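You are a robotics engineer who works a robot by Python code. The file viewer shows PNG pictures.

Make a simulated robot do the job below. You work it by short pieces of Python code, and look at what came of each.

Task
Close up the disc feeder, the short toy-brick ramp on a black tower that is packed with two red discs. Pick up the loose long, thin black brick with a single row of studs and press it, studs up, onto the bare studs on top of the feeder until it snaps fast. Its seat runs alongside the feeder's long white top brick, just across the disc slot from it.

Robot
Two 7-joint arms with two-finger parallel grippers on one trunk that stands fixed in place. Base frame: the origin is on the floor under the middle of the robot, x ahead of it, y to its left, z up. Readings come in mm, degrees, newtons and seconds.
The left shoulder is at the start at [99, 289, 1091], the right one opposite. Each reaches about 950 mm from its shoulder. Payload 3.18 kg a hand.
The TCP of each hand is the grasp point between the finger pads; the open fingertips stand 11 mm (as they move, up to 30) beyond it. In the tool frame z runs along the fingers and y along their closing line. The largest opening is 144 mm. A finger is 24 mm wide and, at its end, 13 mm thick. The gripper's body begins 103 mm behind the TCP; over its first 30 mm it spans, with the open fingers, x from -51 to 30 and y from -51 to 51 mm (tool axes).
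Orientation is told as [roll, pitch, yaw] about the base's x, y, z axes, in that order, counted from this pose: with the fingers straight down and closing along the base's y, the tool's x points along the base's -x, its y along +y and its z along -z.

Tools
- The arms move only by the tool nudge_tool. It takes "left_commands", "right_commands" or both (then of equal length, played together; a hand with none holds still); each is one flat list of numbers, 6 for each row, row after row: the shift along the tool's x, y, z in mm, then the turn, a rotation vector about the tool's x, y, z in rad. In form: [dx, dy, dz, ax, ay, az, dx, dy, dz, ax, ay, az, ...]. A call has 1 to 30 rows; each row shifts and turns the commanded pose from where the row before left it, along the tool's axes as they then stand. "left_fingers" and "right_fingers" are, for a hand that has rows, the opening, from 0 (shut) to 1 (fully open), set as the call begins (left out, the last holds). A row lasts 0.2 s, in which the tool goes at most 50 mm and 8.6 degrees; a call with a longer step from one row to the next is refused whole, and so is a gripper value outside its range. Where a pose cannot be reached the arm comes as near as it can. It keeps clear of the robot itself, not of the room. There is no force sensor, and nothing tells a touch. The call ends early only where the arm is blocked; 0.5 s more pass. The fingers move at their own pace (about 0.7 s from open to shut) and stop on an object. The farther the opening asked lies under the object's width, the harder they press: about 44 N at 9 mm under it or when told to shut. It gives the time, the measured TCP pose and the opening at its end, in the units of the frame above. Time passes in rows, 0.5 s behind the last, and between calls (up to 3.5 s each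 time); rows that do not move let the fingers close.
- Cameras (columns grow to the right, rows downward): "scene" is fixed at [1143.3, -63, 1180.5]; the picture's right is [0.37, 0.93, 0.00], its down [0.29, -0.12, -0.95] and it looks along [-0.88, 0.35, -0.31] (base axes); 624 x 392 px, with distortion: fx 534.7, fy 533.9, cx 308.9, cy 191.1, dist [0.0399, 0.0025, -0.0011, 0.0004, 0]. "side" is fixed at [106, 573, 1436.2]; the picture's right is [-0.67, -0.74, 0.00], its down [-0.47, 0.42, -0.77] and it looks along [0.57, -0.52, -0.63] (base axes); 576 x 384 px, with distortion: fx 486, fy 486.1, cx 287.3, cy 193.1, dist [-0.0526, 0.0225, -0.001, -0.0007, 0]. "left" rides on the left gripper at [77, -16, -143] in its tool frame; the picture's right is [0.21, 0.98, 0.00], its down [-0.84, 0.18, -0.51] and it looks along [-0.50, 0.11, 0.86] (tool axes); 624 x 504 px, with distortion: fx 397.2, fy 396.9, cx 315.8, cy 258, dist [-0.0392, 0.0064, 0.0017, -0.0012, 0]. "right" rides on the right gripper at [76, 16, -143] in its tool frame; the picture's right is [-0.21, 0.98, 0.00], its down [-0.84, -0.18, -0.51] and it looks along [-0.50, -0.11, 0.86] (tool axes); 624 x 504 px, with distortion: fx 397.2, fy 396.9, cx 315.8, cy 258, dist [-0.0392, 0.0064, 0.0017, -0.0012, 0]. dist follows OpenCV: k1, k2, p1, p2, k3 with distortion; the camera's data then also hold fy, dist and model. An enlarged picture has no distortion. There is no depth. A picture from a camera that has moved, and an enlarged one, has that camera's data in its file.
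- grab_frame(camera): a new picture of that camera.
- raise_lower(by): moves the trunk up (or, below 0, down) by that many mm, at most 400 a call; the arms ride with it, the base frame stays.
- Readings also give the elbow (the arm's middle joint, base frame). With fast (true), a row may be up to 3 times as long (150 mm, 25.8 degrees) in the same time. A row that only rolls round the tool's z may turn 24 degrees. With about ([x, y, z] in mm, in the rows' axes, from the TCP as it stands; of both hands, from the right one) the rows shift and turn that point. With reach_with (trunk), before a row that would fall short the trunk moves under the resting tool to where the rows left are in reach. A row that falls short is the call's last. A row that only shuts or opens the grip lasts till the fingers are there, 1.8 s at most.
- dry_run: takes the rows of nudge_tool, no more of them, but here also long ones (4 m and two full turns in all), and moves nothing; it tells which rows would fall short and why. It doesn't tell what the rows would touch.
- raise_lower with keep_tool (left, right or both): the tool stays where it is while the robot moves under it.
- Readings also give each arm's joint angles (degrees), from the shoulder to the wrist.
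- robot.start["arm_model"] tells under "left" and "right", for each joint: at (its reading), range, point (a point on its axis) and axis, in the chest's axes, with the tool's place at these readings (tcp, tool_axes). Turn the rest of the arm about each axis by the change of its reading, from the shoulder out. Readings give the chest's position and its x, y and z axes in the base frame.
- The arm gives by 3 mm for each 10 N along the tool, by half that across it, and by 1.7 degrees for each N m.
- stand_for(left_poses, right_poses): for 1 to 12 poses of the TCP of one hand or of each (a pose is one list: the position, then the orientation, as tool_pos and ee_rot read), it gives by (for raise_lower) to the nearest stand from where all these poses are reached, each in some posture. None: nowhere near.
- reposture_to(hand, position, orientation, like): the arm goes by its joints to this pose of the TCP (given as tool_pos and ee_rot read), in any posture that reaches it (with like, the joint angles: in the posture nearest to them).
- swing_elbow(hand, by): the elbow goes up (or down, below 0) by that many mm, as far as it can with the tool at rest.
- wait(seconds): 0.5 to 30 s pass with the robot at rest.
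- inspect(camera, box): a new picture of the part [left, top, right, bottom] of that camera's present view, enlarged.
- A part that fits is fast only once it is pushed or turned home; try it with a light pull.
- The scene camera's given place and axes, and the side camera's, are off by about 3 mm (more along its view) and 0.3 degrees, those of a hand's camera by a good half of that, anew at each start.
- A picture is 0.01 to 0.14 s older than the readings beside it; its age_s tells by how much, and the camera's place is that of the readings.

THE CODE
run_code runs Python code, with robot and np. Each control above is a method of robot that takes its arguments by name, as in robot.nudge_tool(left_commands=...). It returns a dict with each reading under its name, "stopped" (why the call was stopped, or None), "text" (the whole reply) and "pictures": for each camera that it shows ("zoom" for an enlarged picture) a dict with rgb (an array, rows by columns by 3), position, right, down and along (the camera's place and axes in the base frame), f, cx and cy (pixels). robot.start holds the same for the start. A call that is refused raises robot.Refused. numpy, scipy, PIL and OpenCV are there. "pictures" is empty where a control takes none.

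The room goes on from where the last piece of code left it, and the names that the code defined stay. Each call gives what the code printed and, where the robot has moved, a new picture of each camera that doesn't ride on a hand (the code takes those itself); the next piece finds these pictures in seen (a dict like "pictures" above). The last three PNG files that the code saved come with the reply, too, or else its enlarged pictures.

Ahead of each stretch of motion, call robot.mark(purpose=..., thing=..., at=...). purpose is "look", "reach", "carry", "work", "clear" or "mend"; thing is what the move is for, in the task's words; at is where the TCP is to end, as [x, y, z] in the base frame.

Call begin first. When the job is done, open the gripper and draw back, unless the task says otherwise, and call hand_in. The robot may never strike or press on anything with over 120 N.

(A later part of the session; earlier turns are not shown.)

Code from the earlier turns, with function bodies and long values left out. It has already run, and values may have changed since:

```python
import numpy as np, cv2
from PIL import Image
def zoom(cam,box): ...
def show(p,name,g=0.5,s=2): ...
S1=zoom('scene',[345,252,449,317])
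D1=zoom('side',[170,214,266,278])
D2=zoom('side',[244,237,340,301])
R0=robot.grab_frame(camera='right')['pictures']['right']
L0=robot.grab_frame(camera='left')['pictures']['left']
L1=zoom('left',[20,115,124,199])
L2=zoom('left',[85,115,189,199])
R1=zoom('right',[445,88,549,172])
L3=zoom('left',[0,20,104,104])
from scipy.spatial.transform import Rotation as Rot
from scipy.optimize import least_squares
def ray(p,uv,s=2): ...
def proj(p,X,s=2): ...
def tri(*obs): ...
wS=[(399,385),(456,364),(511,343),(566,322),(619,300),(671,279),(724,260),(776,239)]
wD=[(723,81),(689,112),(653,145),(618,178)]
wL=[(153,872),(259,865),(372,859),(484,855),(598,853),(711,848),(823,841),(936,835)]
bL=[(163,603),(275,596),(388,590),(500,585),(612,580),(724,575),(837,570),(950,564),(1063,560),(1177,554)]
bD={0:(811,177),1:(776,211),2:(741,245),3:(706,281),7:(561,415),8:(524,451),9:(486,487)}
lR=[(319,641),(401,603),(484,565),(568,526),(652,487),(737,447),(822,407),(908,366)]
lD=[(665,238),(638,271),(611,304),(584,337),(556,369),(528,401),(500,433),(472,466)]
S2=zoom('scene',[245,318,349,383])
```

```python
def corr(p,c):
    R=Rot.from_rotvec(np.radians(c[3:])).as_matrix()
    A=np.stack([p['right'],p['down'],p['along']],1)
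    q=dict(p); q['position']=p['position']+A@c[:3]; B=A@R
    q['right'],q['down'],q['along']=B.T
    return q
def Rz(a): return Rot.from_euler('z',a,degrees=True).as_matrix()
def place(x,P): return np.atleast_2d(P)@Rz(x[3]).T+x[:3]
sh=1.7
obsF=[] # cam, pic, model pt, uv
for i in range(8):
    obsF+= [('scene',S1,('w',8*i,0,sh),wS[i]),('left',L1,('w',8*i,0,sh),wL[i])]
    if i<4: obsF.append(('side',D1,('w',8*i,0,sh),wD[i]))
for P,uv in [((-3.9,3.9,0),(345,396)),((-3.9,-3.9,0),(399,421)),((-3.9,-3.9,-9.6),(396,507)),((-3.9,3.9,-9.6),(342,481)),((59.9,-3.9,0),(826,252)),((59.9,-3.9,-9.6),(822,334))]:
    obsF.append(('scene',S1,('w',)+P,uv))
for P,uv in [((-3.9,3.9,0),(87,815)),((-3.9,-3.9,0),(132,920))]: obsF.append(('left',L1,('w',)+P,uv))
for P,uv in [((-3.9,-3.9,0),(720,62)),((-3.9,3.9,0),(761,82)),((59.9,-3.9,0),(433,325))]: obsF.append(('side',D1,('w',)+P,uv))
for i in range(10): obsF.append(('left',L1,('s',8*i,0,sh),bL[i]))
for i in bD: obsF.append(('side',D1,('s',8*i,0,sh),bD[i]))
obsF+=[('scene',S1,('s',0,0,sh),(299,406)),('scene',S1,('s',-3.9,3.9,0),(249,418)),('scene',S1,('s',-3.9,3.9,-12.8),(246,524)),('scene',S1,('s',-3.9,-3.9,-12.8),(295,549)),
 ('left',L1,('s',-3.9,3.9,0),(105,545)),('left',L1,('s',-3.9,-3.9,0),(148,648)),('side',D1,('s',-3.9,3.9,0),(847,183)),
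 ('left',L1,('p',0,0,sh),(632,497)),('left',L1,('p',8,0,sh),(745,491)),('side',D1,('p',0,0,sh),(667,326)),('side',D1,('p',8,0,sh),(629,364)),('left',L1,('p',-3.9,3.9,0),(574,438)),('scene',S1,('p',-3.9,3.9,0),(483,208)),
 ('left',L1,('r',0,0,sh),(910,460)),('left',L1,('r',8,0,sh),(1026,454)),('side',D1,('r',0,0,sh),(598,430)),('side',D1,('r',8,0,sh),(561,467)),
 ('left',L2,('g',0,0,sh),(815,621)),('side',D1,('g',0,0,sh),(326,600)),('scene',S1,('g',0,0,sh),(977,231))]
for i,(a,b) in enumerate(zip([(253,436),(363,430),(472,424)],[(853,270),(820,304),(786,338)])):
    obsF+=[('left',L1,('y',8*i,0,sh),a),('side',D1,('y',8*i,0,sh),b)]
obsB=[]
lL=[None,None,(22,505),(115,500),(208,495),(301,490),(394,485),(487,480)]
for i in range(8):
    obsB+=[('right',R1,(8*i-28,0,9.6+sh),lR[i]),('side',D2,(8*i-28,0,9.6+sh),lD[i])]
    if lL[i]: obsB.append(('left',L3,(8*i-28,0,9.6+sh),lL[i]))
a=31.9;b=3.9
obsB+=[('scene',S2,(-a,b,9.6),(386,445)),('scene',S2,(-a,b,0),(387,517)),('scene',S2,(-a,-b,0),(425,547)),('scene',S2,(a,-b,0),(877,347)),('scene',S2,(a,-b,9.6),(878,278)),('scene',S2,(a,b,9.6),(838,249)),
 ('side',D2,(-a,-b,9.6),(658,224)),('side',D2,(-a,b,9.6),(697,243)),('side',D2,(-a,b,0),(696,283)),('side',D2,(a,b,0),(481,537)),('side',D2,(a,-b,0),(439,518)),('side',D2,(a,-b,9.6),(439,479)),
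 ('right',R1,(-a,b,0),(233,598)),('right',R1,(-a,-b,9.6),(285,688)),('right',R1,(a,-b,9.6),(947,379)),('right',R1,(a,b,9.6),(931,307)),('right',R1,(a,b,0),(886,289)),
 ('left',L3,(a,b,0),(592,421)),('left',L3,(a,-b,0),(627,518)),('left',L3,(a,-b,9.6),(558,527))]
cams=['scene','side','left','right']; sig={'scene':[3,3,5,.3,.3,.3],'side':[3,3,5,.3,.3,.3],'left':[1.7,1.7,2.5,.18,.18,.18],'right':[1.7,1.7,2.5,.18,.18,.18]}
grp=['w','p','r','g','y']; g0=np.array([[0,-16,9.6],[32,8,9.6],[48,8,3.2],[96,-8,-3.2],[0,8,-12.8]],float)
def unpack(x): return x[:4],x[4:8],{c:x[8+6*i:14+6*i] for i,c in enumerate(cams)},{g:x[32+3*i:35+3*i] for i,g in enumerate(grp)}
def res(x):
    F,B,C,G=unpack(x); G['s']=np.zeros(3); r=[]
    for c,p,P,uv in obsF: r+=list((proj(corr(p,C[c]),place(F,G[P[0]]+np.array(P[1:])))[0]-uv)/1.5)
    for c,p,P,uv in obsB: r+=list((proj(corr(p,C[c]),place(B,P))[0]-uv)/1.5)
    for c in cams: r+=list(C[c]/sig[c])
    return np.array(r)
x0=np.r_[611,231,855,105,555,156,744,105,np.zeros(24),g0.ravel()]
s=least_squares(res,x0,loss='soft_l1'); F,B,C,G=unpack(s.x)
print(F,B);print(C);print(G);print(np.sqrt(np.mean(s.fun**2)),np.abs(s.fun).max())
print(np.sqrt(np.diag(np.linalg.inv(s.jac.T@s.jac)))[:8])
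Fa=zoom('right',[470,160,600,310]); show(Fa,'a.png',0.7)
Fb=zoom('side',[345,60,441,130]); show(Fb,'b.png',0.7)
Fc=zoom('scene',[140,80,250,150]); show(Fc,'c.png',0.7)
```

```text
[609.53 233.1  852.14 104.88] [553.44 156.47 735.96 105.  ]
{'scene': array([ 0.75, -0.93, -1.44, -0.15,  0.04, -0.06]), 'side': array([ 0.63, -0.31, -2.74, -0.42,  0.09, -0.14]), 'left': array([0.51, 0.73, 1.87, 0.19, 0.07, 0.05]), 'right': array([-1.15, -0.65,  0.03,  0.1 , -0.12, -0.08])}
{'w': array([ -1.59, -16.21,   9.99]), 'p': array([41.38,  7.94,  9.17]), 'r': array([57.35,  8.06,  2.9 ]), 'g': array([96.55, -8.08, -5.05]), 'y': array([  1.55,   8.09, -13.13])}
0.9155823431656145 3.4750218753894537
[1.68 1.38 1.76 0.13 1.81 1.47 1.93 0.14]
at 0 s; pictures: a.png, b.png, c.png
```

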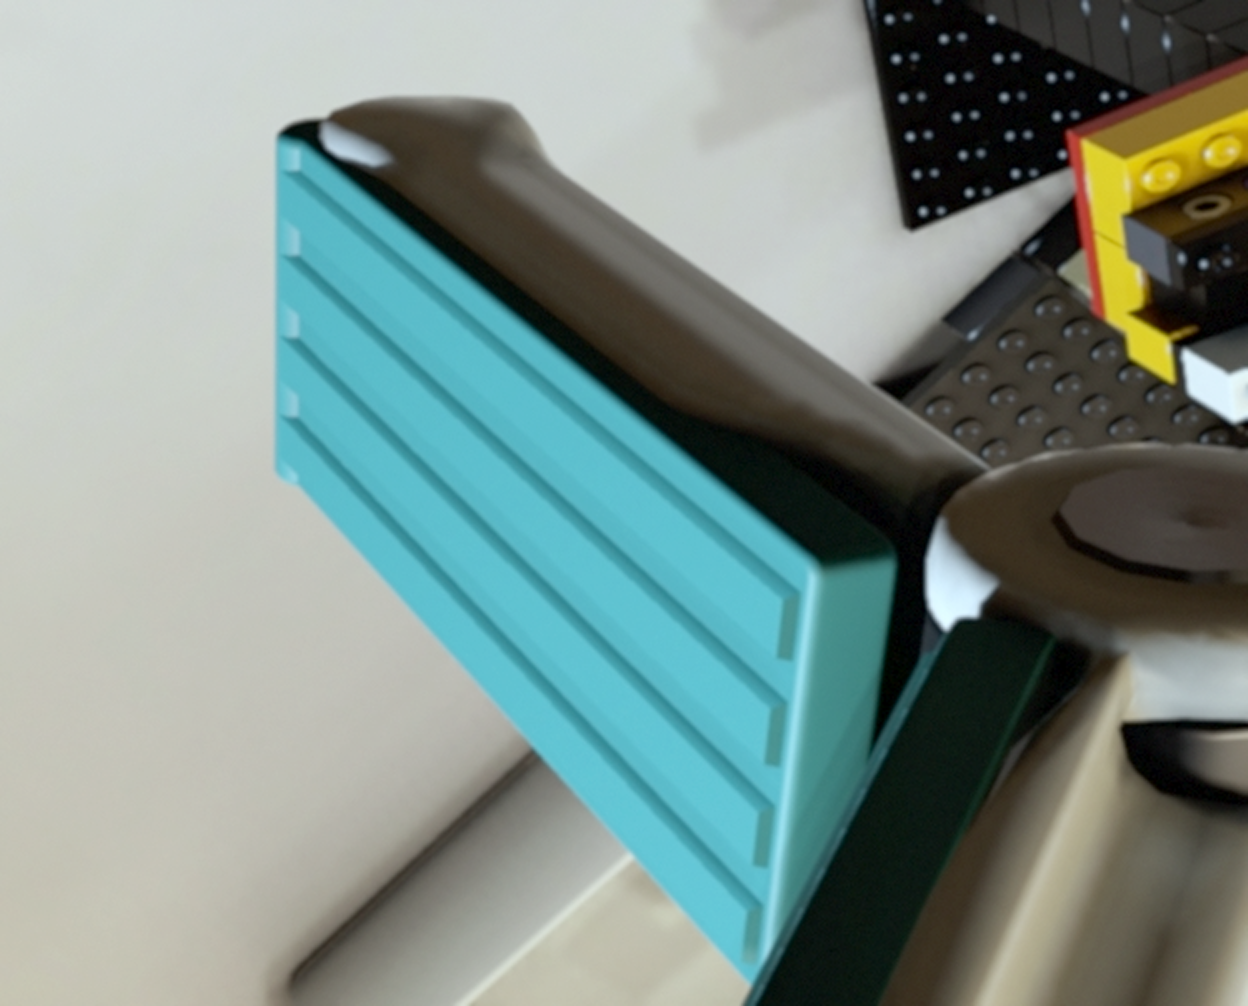

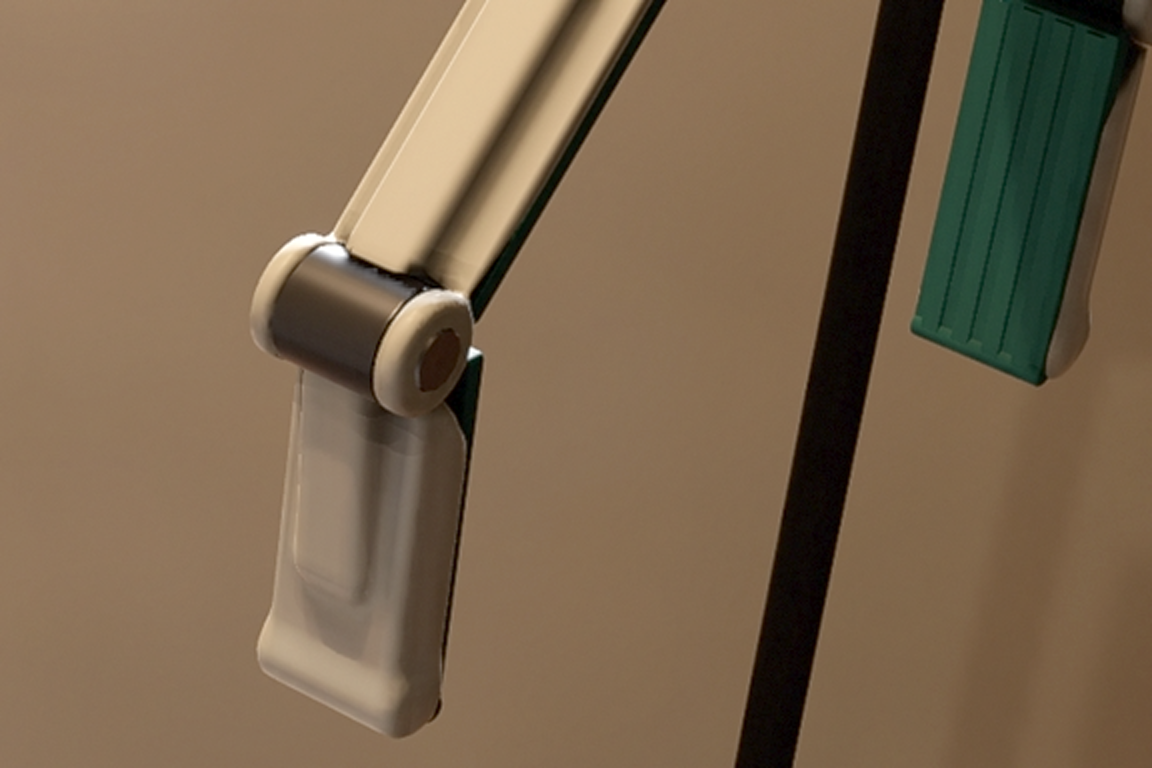

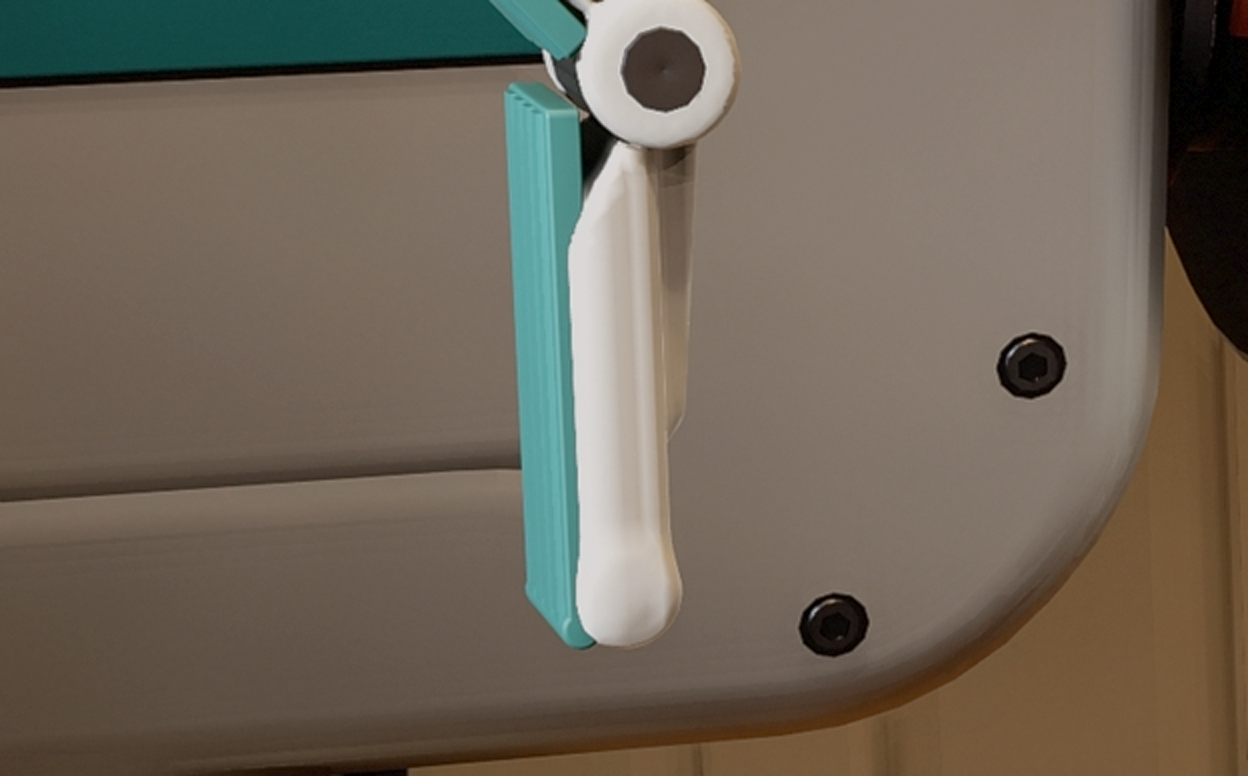

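```python
def toF(X): return (np.atleast_2d(X)-F[:3])@Rz(F[3])
cS1,cD1,cL1,cL2=corr(S1,C['scene']),corr(D1,C['side']),corr(L1,C['left']),corr(L2,C['left'])
def onz(p,uv,z):
    o,d=ray(p,uv); return o+d*(z-o[2])/d[2]
print('base far corner',toF(onz(cL2,(1186,0),B[2]+3.2)), toF(onz(cL2,(1248,727),B[2]+3.2)),toF(onz(cL2,(270,0),B[2]+3.2)),'tower',toF(onz(cL2,(300,102),B[2]+3.2)),toF(onz(cL2,(1060,45),B[2]+3.2)))
print('base near corner',toF(onz(corr(Fa,C['right']),(908,228),B[2]+1.6)))
def overlay(p,polys,name,g=0.5,s=2,col=(0,255,0)):
    im=(255*(p['rgb']/255.)**g).astype(np.uint8); im=cv2.resize(im,None,fx=s,fy=s,interpolation=cv2.INTER_CUBIC)
    for P in polys:
        uv=proj(p,P,s); cv2.polylines(im,[np.round(uv*16).astype(np.int32)],False,col,1,cv2.LINE_AA,4)
    Image.fromarray(im).save(name)
t=np.linspace(0,2*np.pi,60)
def disc(u,z,r=15.5,v0=-4.6,v1=-11.6): return [place(F,np.stack([u+r*np.cos(t),v+0*t,z+r*np.sin(t)],1)) for v in (v0,v1)]
pl=disc(46,8)+disc(77,0)
overlay(cS1,pl,'a.png');overlay(cD1,pl,'b.png');overlay(cL1,pl,'c.png')
```

```text
base far corner [[  96.04   14.   -112.98]] [[  87.63  -52.1  -112.98]] [[  15.12   17.84 -112.98]] tower [[  15.05    9.13 -112.98]] [[  84.03   10.75 -112.98]]
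base near corner [[  15.17  -51.26 -114.58]]
at 0 s; pictures: a.png, b.png, c.png
```

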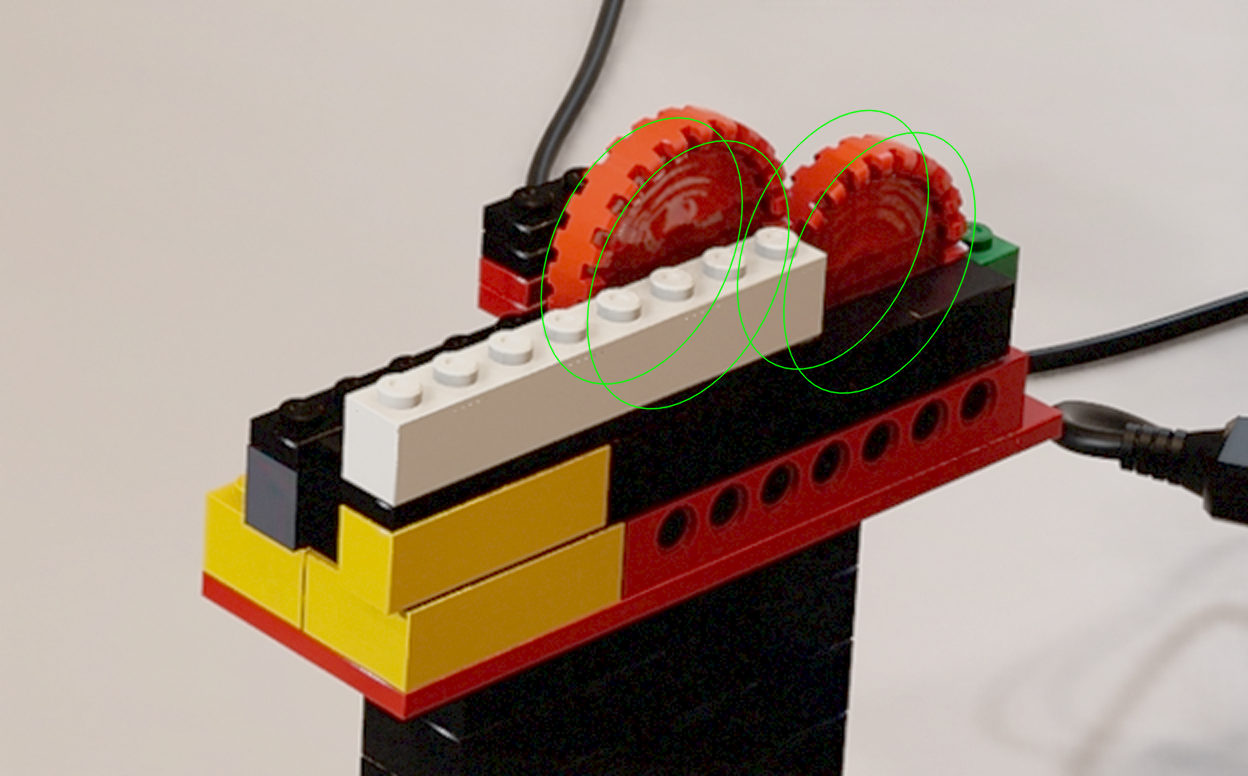

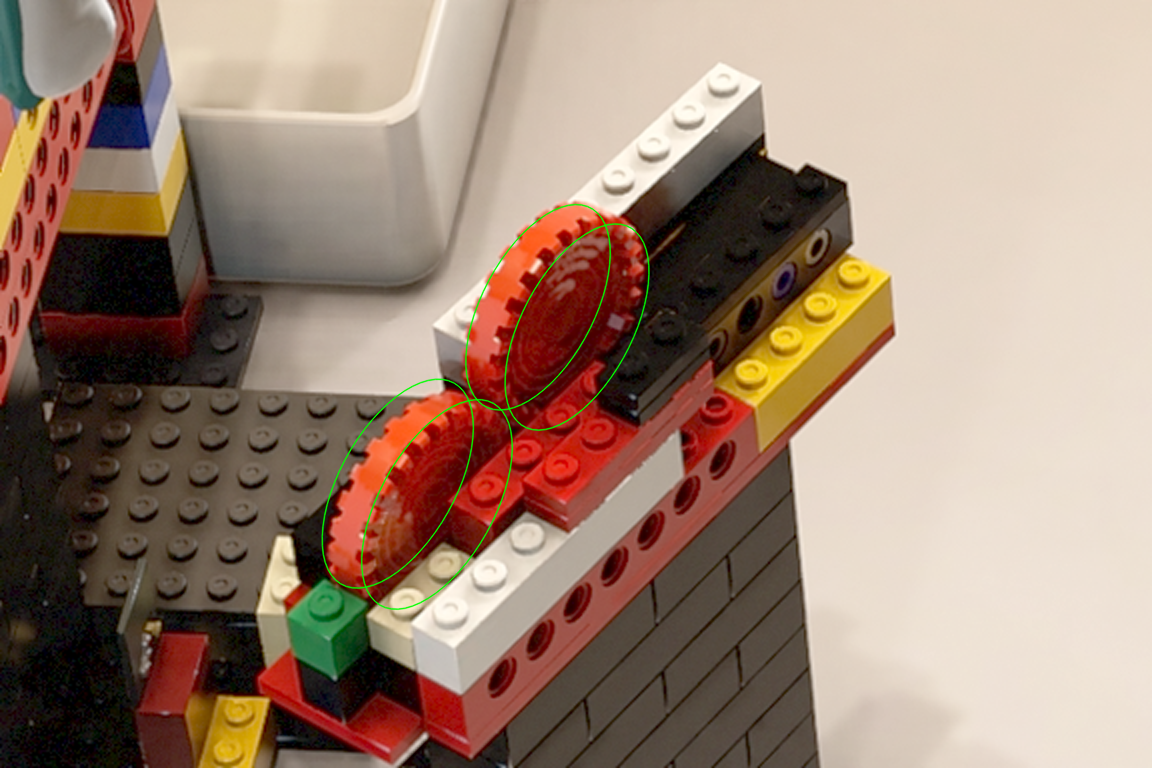

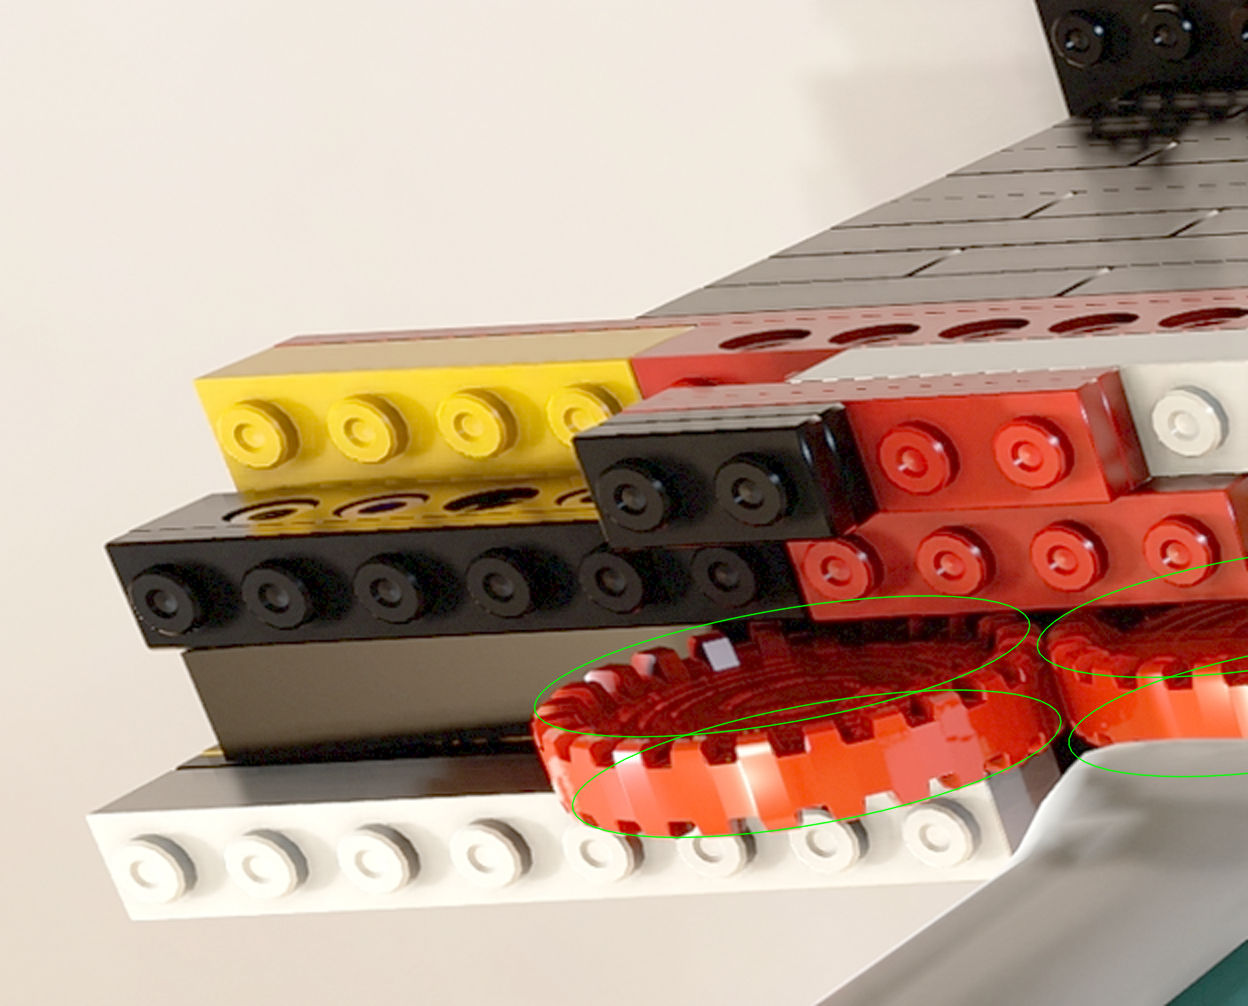

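```python
R_DOWN=np.diag([-1.,1,-1])
def Rtool(rpy): return Rot.from_euler('xyz',rpy,degrees=True).as_matrix()@R_DOWN
def pose(r,h='right'): return np.array(r[h+'_tool_pos'],float),Rtool(r[h+'_ee_rot'])
st=robot.start; p0,Rt0=pose(st)
def intool(p,pos,R):
    q=dict(p); q['position']=R.T@(p['position']-pos)
    for k in ('right','down','along'): q[k]=R.T@p[k]
    return q
def onplane(p,uv,ax,val):
    o,d=ray(p,uv); return o+d*(val-o[ax])/d[ax]
tFa=intool(Fa,p0,Rt0); print({k:tFa[k] for k in ('position','right','down','along')})
for uv in [(277,137),(277,470),(815,570)]: print(onplane(tFa,uv,1,71.9))
Fd=zoom('right',[10,232,180,392]); show(Fd,'a.png',0.5)
Fe=zoom('right',[480,165,584,270]); show(Fe,'b.png',0.5)
Ff=zoom('scene',[0,20,230,160]); show(Ff,'c.png',0.7)
uF=Rz(F[3])[:,0]; vF=Rz(F[3])[:,1]; uB=Rz(B[3])[:,0]; vB=Rz(B[3])[:,1]
def rows_between(pa,Ra,pb,Rb,n,prof=None):
    rv=Rot.from_matrix(Ra.T@Rb).as_rotvec(); out=[]; p=pa.copy();R=Ra.copy()
    for i in range(1,n+1):
        s=i/n if prof is None else prof(i/n)
        pn=pa+(pb-pa)*s; Rn=Ra@Rot.from_rotvec(rv*s).as_matrix()
        out+=list(R.T@(pn-p))+list(Rot.from_matrix(R.T@Rn).as_rotvec()); p,R=pn,Rn
    return [float(v) for v in out]
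Rg=Rtool([0,0,15.0])
pg=B[:3]+8.7*vB+np.array([0,0,5.4+27]); ps=place(F,[28,8.7,5.4+27])[0]
print(pg,ps)
path=rows_between(p0,Rt0,pg+[0,0,30],Rg,1)+rows_between(pg+[0,0,30],Rg,pg,Rg,1)+rows_between(pg,Rg,pg+[0,0,150],Rg,1)+rows_between(pg+[0,0,150],Rg,ps+[0,0,35],Rg,1)+rows_between(ps+[0,0,35],Rg,ps-[0,0,10],Rg,1)
print(robot.dry_run(right_commands=path)['text'])
```

```text
{'position': array([  75. ,   17.3, -142.5]), 'right': array([-0.21,  0.98, -0.  ]), 'down': array([-0.84, -0.18, -0.51]), 'along': array([-0.5 , -0.1 ,  0.86])}
[10.52 71.9   6.87]
[-11.87  71.9    6.49]
[ 12.67  71.9  -51.08]
[545.03 154.22 768.36] [593.93 257.92 884.54]
right hand would fall short: row 4, 5 (row 4: the arm would meet the robot's body; short by 114.0 mm and 0.0 degrees; no clear posture reaches the last pose from here; it does with the tool turned by [26.0, -15.0, 0.0] degrees about the base axes; with reach_with the robot looks for a place from which the rows are in reach)
at 0 s; pictures: scene, side, a.png, b.png, c.png
```

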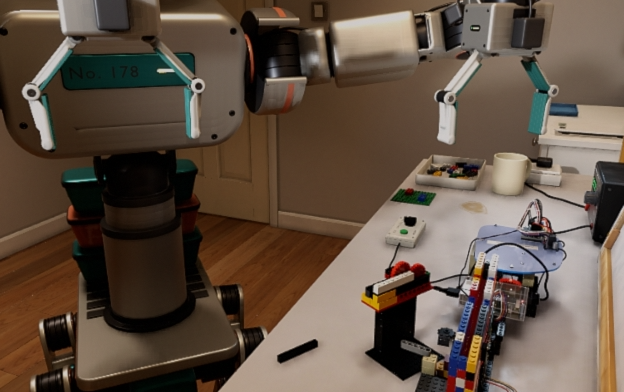

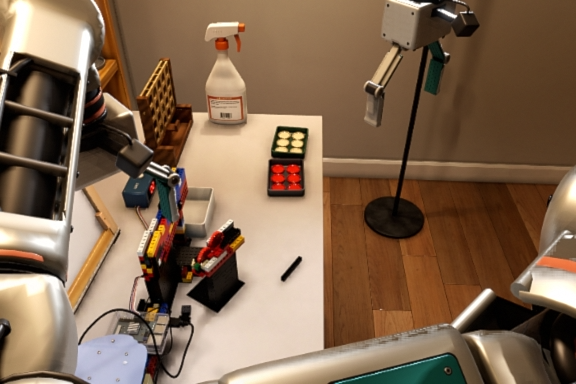

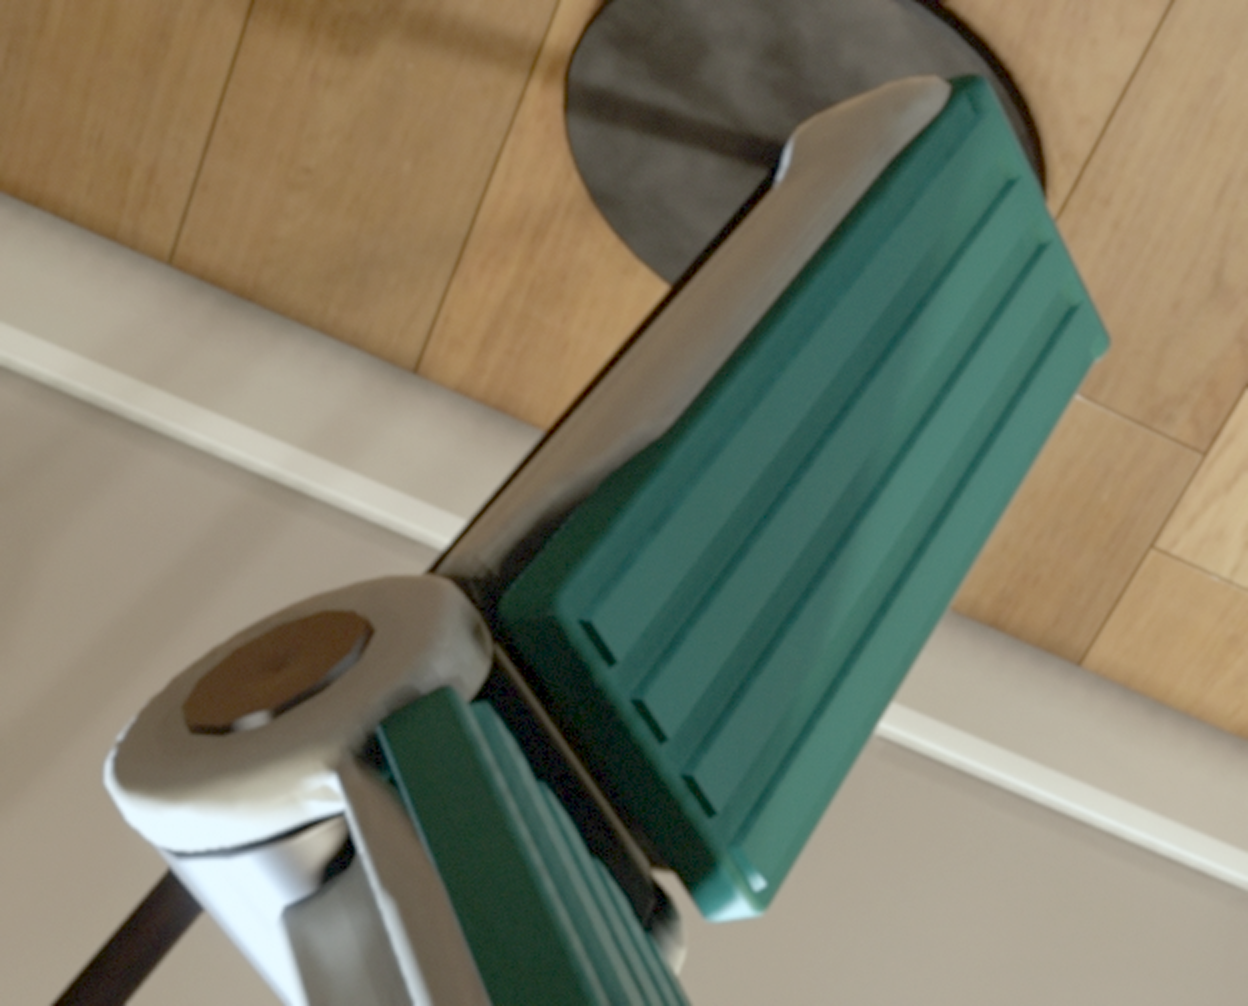

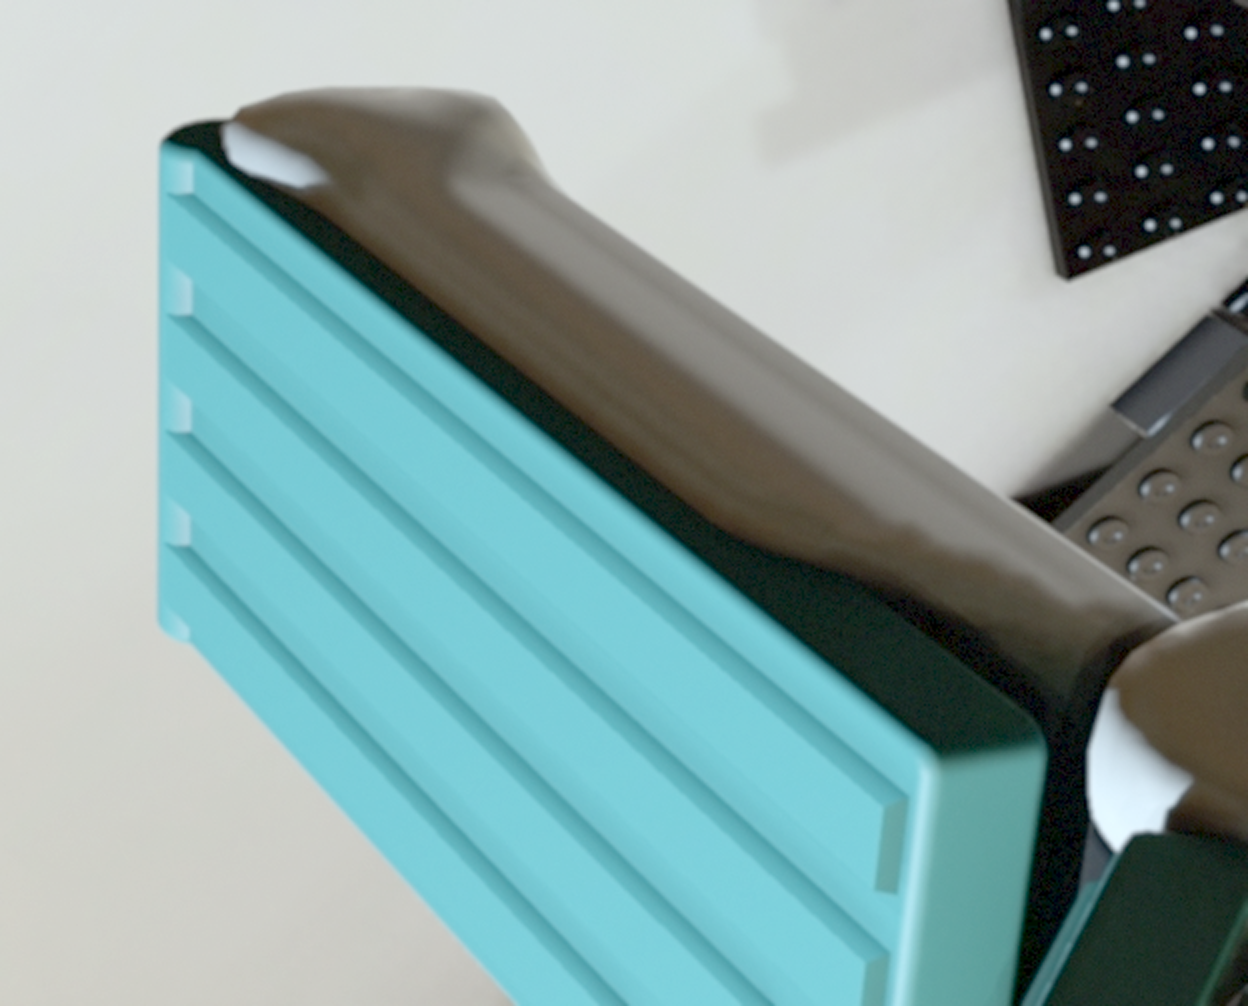

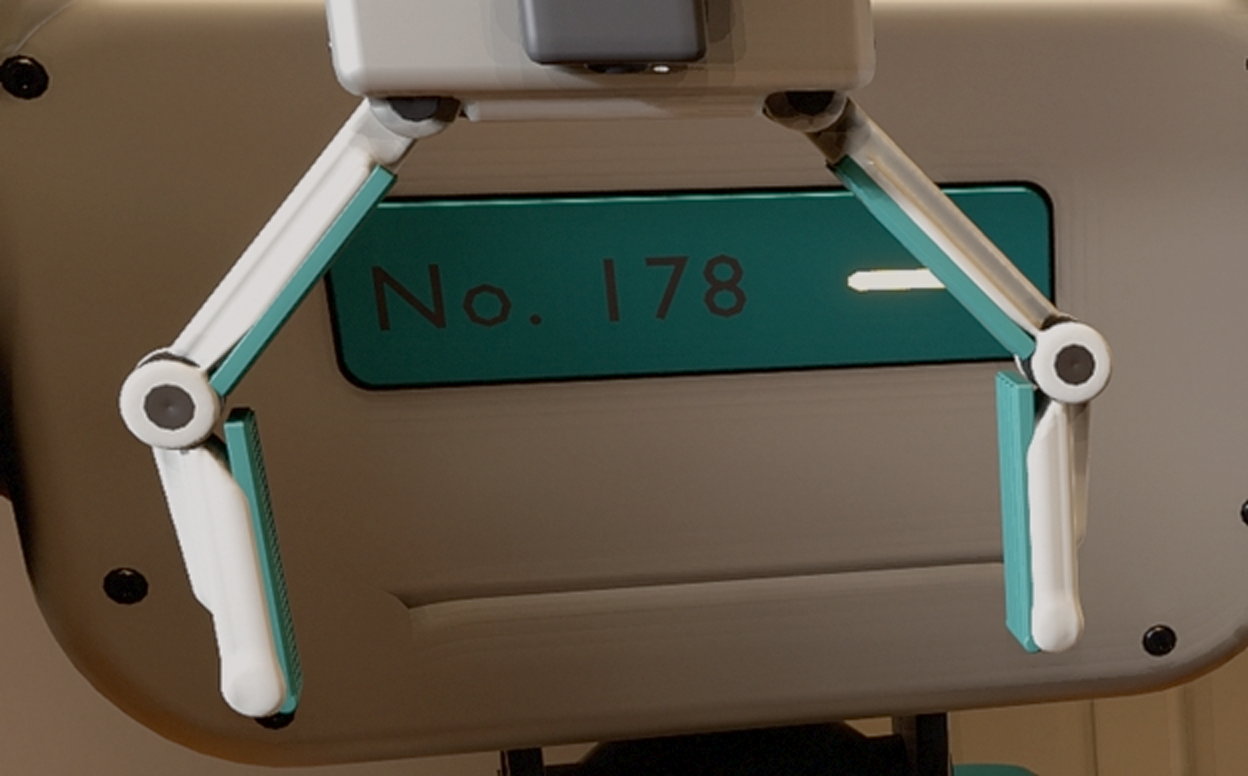

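```python
pl0,Rl0=pose(st,'left')
pm=np.array([545,200,930.])
path=rows_between(pl0,Rl0,pm,Rg,1)+rows_between(pm,Rg,pg+[0,0,30],Rg,1)+rows_between(pg+[0,0,30],Rg,pg,Rg,1)+rows_between(pg,Rg,pg+[0,0,150],Rg,1)+rows_between(pg+[0,0,150],Rg,ps+[0,0,35],Rg,1)+rows_between(ps+[0,0,35],Rg,ps-[0,0,10],Rg,1)
r=robot.dry_run(left_commands=path); print(r['text']); print([k for k in r])
# finger link geometry from the scene picture
cFf=intool(corr(Ff,C['scene']),p0,Rt0)
for uv in [(168,406),(1075,364),(413,100),(810,97)]: print(onplane(cFf,uv,0,-15))
for uv in [(255,716),(1056,652),(292,712),(1030,652)]: print(onplane(cFf,uv,0,-11))
tFd=intool(Fd,p0,Rt0); tFe=intool(Fe,p0,Rt0)
for uv in [(983,80),(1110,345),(556,600),(765,905)]: print(onplane(tFd,uv,1,-71.9))
for uv in [(160,147),(158,622),(932,762)]: print(onplane(tFe,uv,1,71.9))
La=zoom('left',[25,165,165,330]); Lb=zoom('left',[450,235,590,400]); show(La,'a.png',0.6); show(Lb,'b.png',0.6)
Lc=zoom('scene',[425,40,575,150]); show(Lc,'c.png',0.6)
```

```text
every row is in reach
['stopped', 'text', 'every row is in reach', 'pictures']
[-15.   -87.09 -48.93]
[-15.    86.86 -48.94]
[ -15.    -36.58 -104.77]
[ -15.     37.2  -104.29]
[-11.   -80.72  13.75]
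[-11.    79.46  13.82]
[-11.   -73.91  13.54]
[-11.    73.81  13.35]
[  7.94 -71.9   12.62]
[-15.71 -71.9   12.53]
[  9.69 -71.9  -46.19]
[-13.22 -71.9  -45.82]
[10.44 71.9   6.89]
[-12.03  71.9    6.76]
[ 12.8   71.9  -51.19]
at 0 s; pictures: scene, side, a.png, b.png, c.png
```

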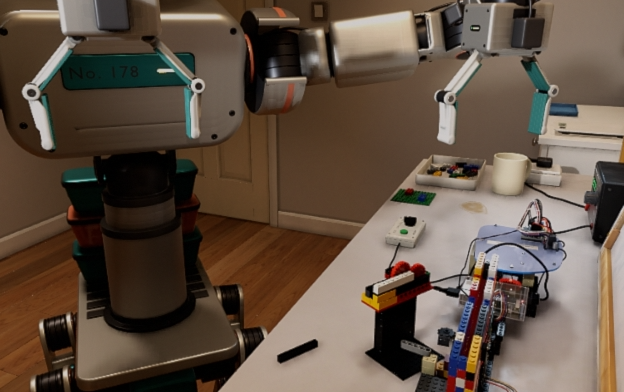

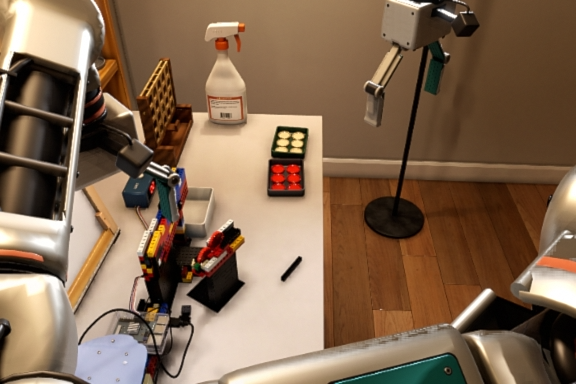

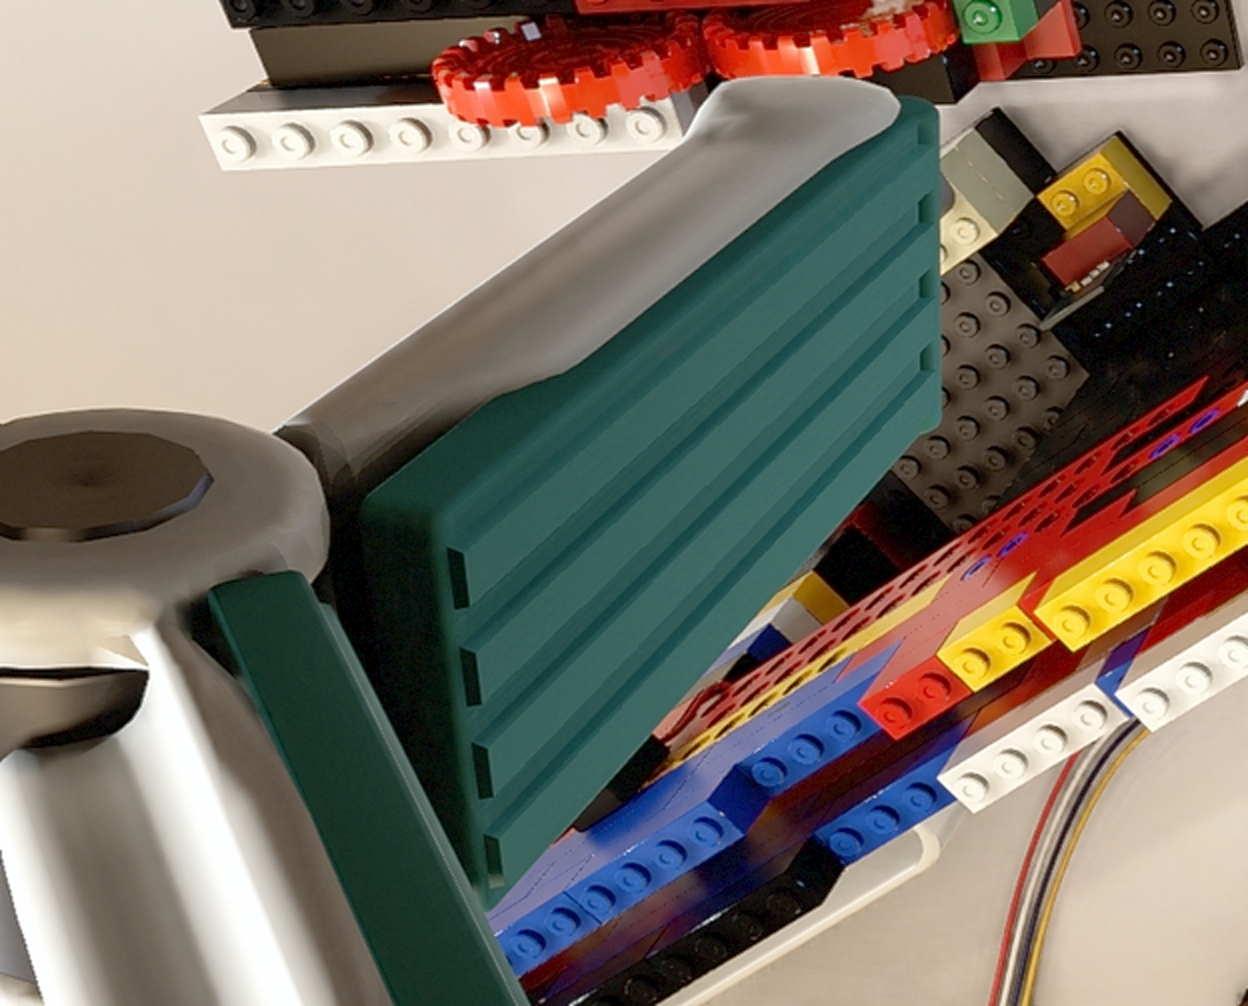

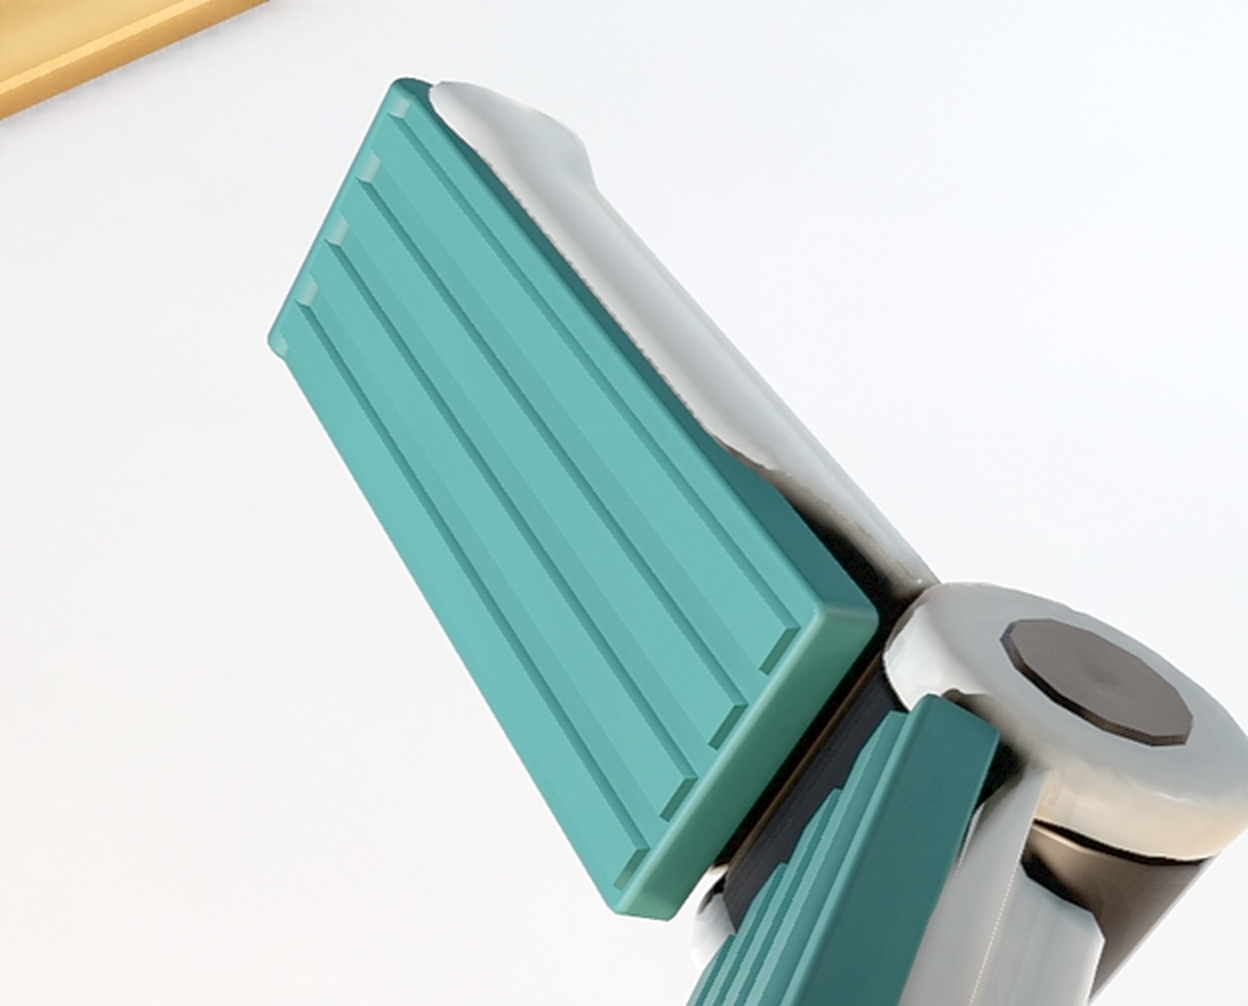

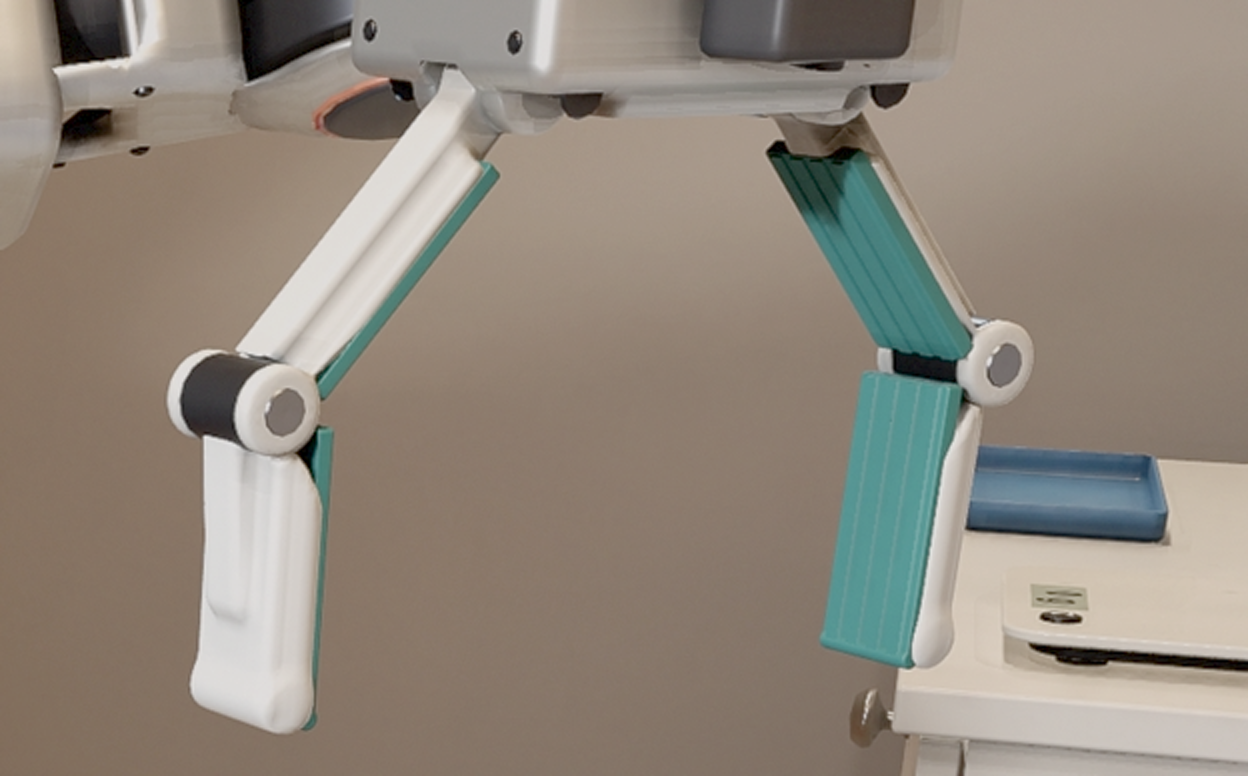

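```python
cmd={'p':pl0.copy(),'R':Rl0.copy()}
def rows_for(poses):
    p,R=cmd['p'],cmd['R']; out=[]
    for pn,Rn in poses:
        out+=list(R.T@(pn-p))+list(Rot.from_matrix(R.T@Rn).as_rotvec()); p,R=pn,Rn
    return [float(v) for v in out]
def go(poses,fingers=None):
    kw={'left_commands':rows_for(poses)}
    if fingers is not None: kw['left_fingers']=fingers
    r=robot.nudge_tool(**kw); cmd['p'],cmd['R']=poses[-1][0].copy(),poses[-1][1].copy()
    print('stopped',r['stopped'],'pos',r['left_tool_pos'],'rot',r['left_ee_rot'],'open',r['left_opening'],'cmd',cmd['p'],Rot.from_matrix(cmd['R']@R_DOWN).as_euler('xyz',degrees=True))
    return r
def ease(s): return s*s*(3-2*s)
def bez(ctrl,Rb,n):
    P=np.array([cmd['p']]+list(ctrl),float); tt=np.linspace(0,1,400); pts=[]
    for x in tt:
        Q=P.copy()
        while len(Q)>1: Q=Q[:-1]*(1-x)+Q[1:]*x
        pts.append(Q[0])
    pts=np.array(pts); L=np.r_[0,np.cumsum(np.linalg.norm(np.diff(pts,axis=0),axis=1))]
    rv=Rot.from_matrix(cmd['R'].T@Rb).as_rotvec(); out=[]
    for i in range(1,n+1):
        s=ease(i/n)
        p=np.array([np.interp(s*L[-1],L,pts[:,k]) for k in range(3)]) if L[-1]>1e-9 else P[-1]
        out.append((p,cmd['R']@Rot.from_rotvec(rv*s).as_matrix()))
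    return out
pre=B[:3]+8.3*vB+np.array([0,0,5.4+29.6+22])
poses=bez([[544,290,1015],pre+[0,0,170],pre],Rg,16)
print(np.array([p for p,_ in poses]))
rw=np.array(rows_for(poses)).reshape(-1,6); print(np.linalg.norm(rw[:,:3],axis=1).max())
d=robot.dry_run(left_commands=rows_for(poses)); print(d['text'])
if 'every row is in reach' in d['text']:
    robot.mark(purpose='reach',thing='loose long black brick',at=[float(v) for v in pre-[0,0,22]])
    r1=go(poses,fingers=0.52); print(r1['text'])
    H1=robot.grab_frame(camera='left')['pictures']['left']; show(H1,'a.png',0.7)
```

```text
[[ 544.    449.61 1027.12]
 [ 544.01  436.07 1025.93]
 [ 544.03  415.07 1023.64]
 [ 544.07  387.95 1019.81]
 [ 544.16  356.11 1013.78]
 [ 544.29  321.11 1004.7 ]
 [ 544.46  284.74  991.58]
 [ 544.67  249.21  973.41]
 [ 544.89  217.19  949.64]
 [ 545.09  191.36  920.94]
 [ 545.24  173.26  889.69]
 [ 545.34  162.42  859.19]
 [ 545.39  156.99  832.36]
 [ 545.41  154.88  811.35]
 [ 545.42  154.36  797.77]
 [ 545.42  154.33  792.96]]
39.90199651973432
every row is in reach
stopped None pos [543.8, 155.7, 792.1] rot [-0.1, -0.2, 14.7] open 74.7 cmd [545.42 154.33 792.96] [ 0.  0. 15.]
time_s: 3.9
left_tool_pos: [543.8, 155.7, 792.1]
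left_ee_rot: [-0.1, -0.2, 14.7]
left_opening: 74.7
left_joint angles: [101.1, 34.1, -94.3, 107.2, 118.0, -102.8, 120.2]
left_elbow: [416.6, 465.9, 1073.1]
right_tool_pos: [493.2, -35.5, 1052.2]
right_ee_rot: [0.0, 0.0, 0.0]
right_opening: 144.0
right_joint angles: [133.9, 16.3, -92.1, 96.2, -98.3, 114.1, -137.4]
right_elbow: [407.2, -359.6, 1270.2]
left joints allow a turn about the tool's z of: [320.0, -80.0]
trunk travel left (down, up): [-175.0, 194.0]
chest position: [79.4, -0.1, 1095.9]
chest axes: [[0.971, 0.0, -0.2391], [0.0, 1.0, 0.0], [0.2391, 0.0, 0.971]]
at 4 s; pictures: scene, side, a.png
```

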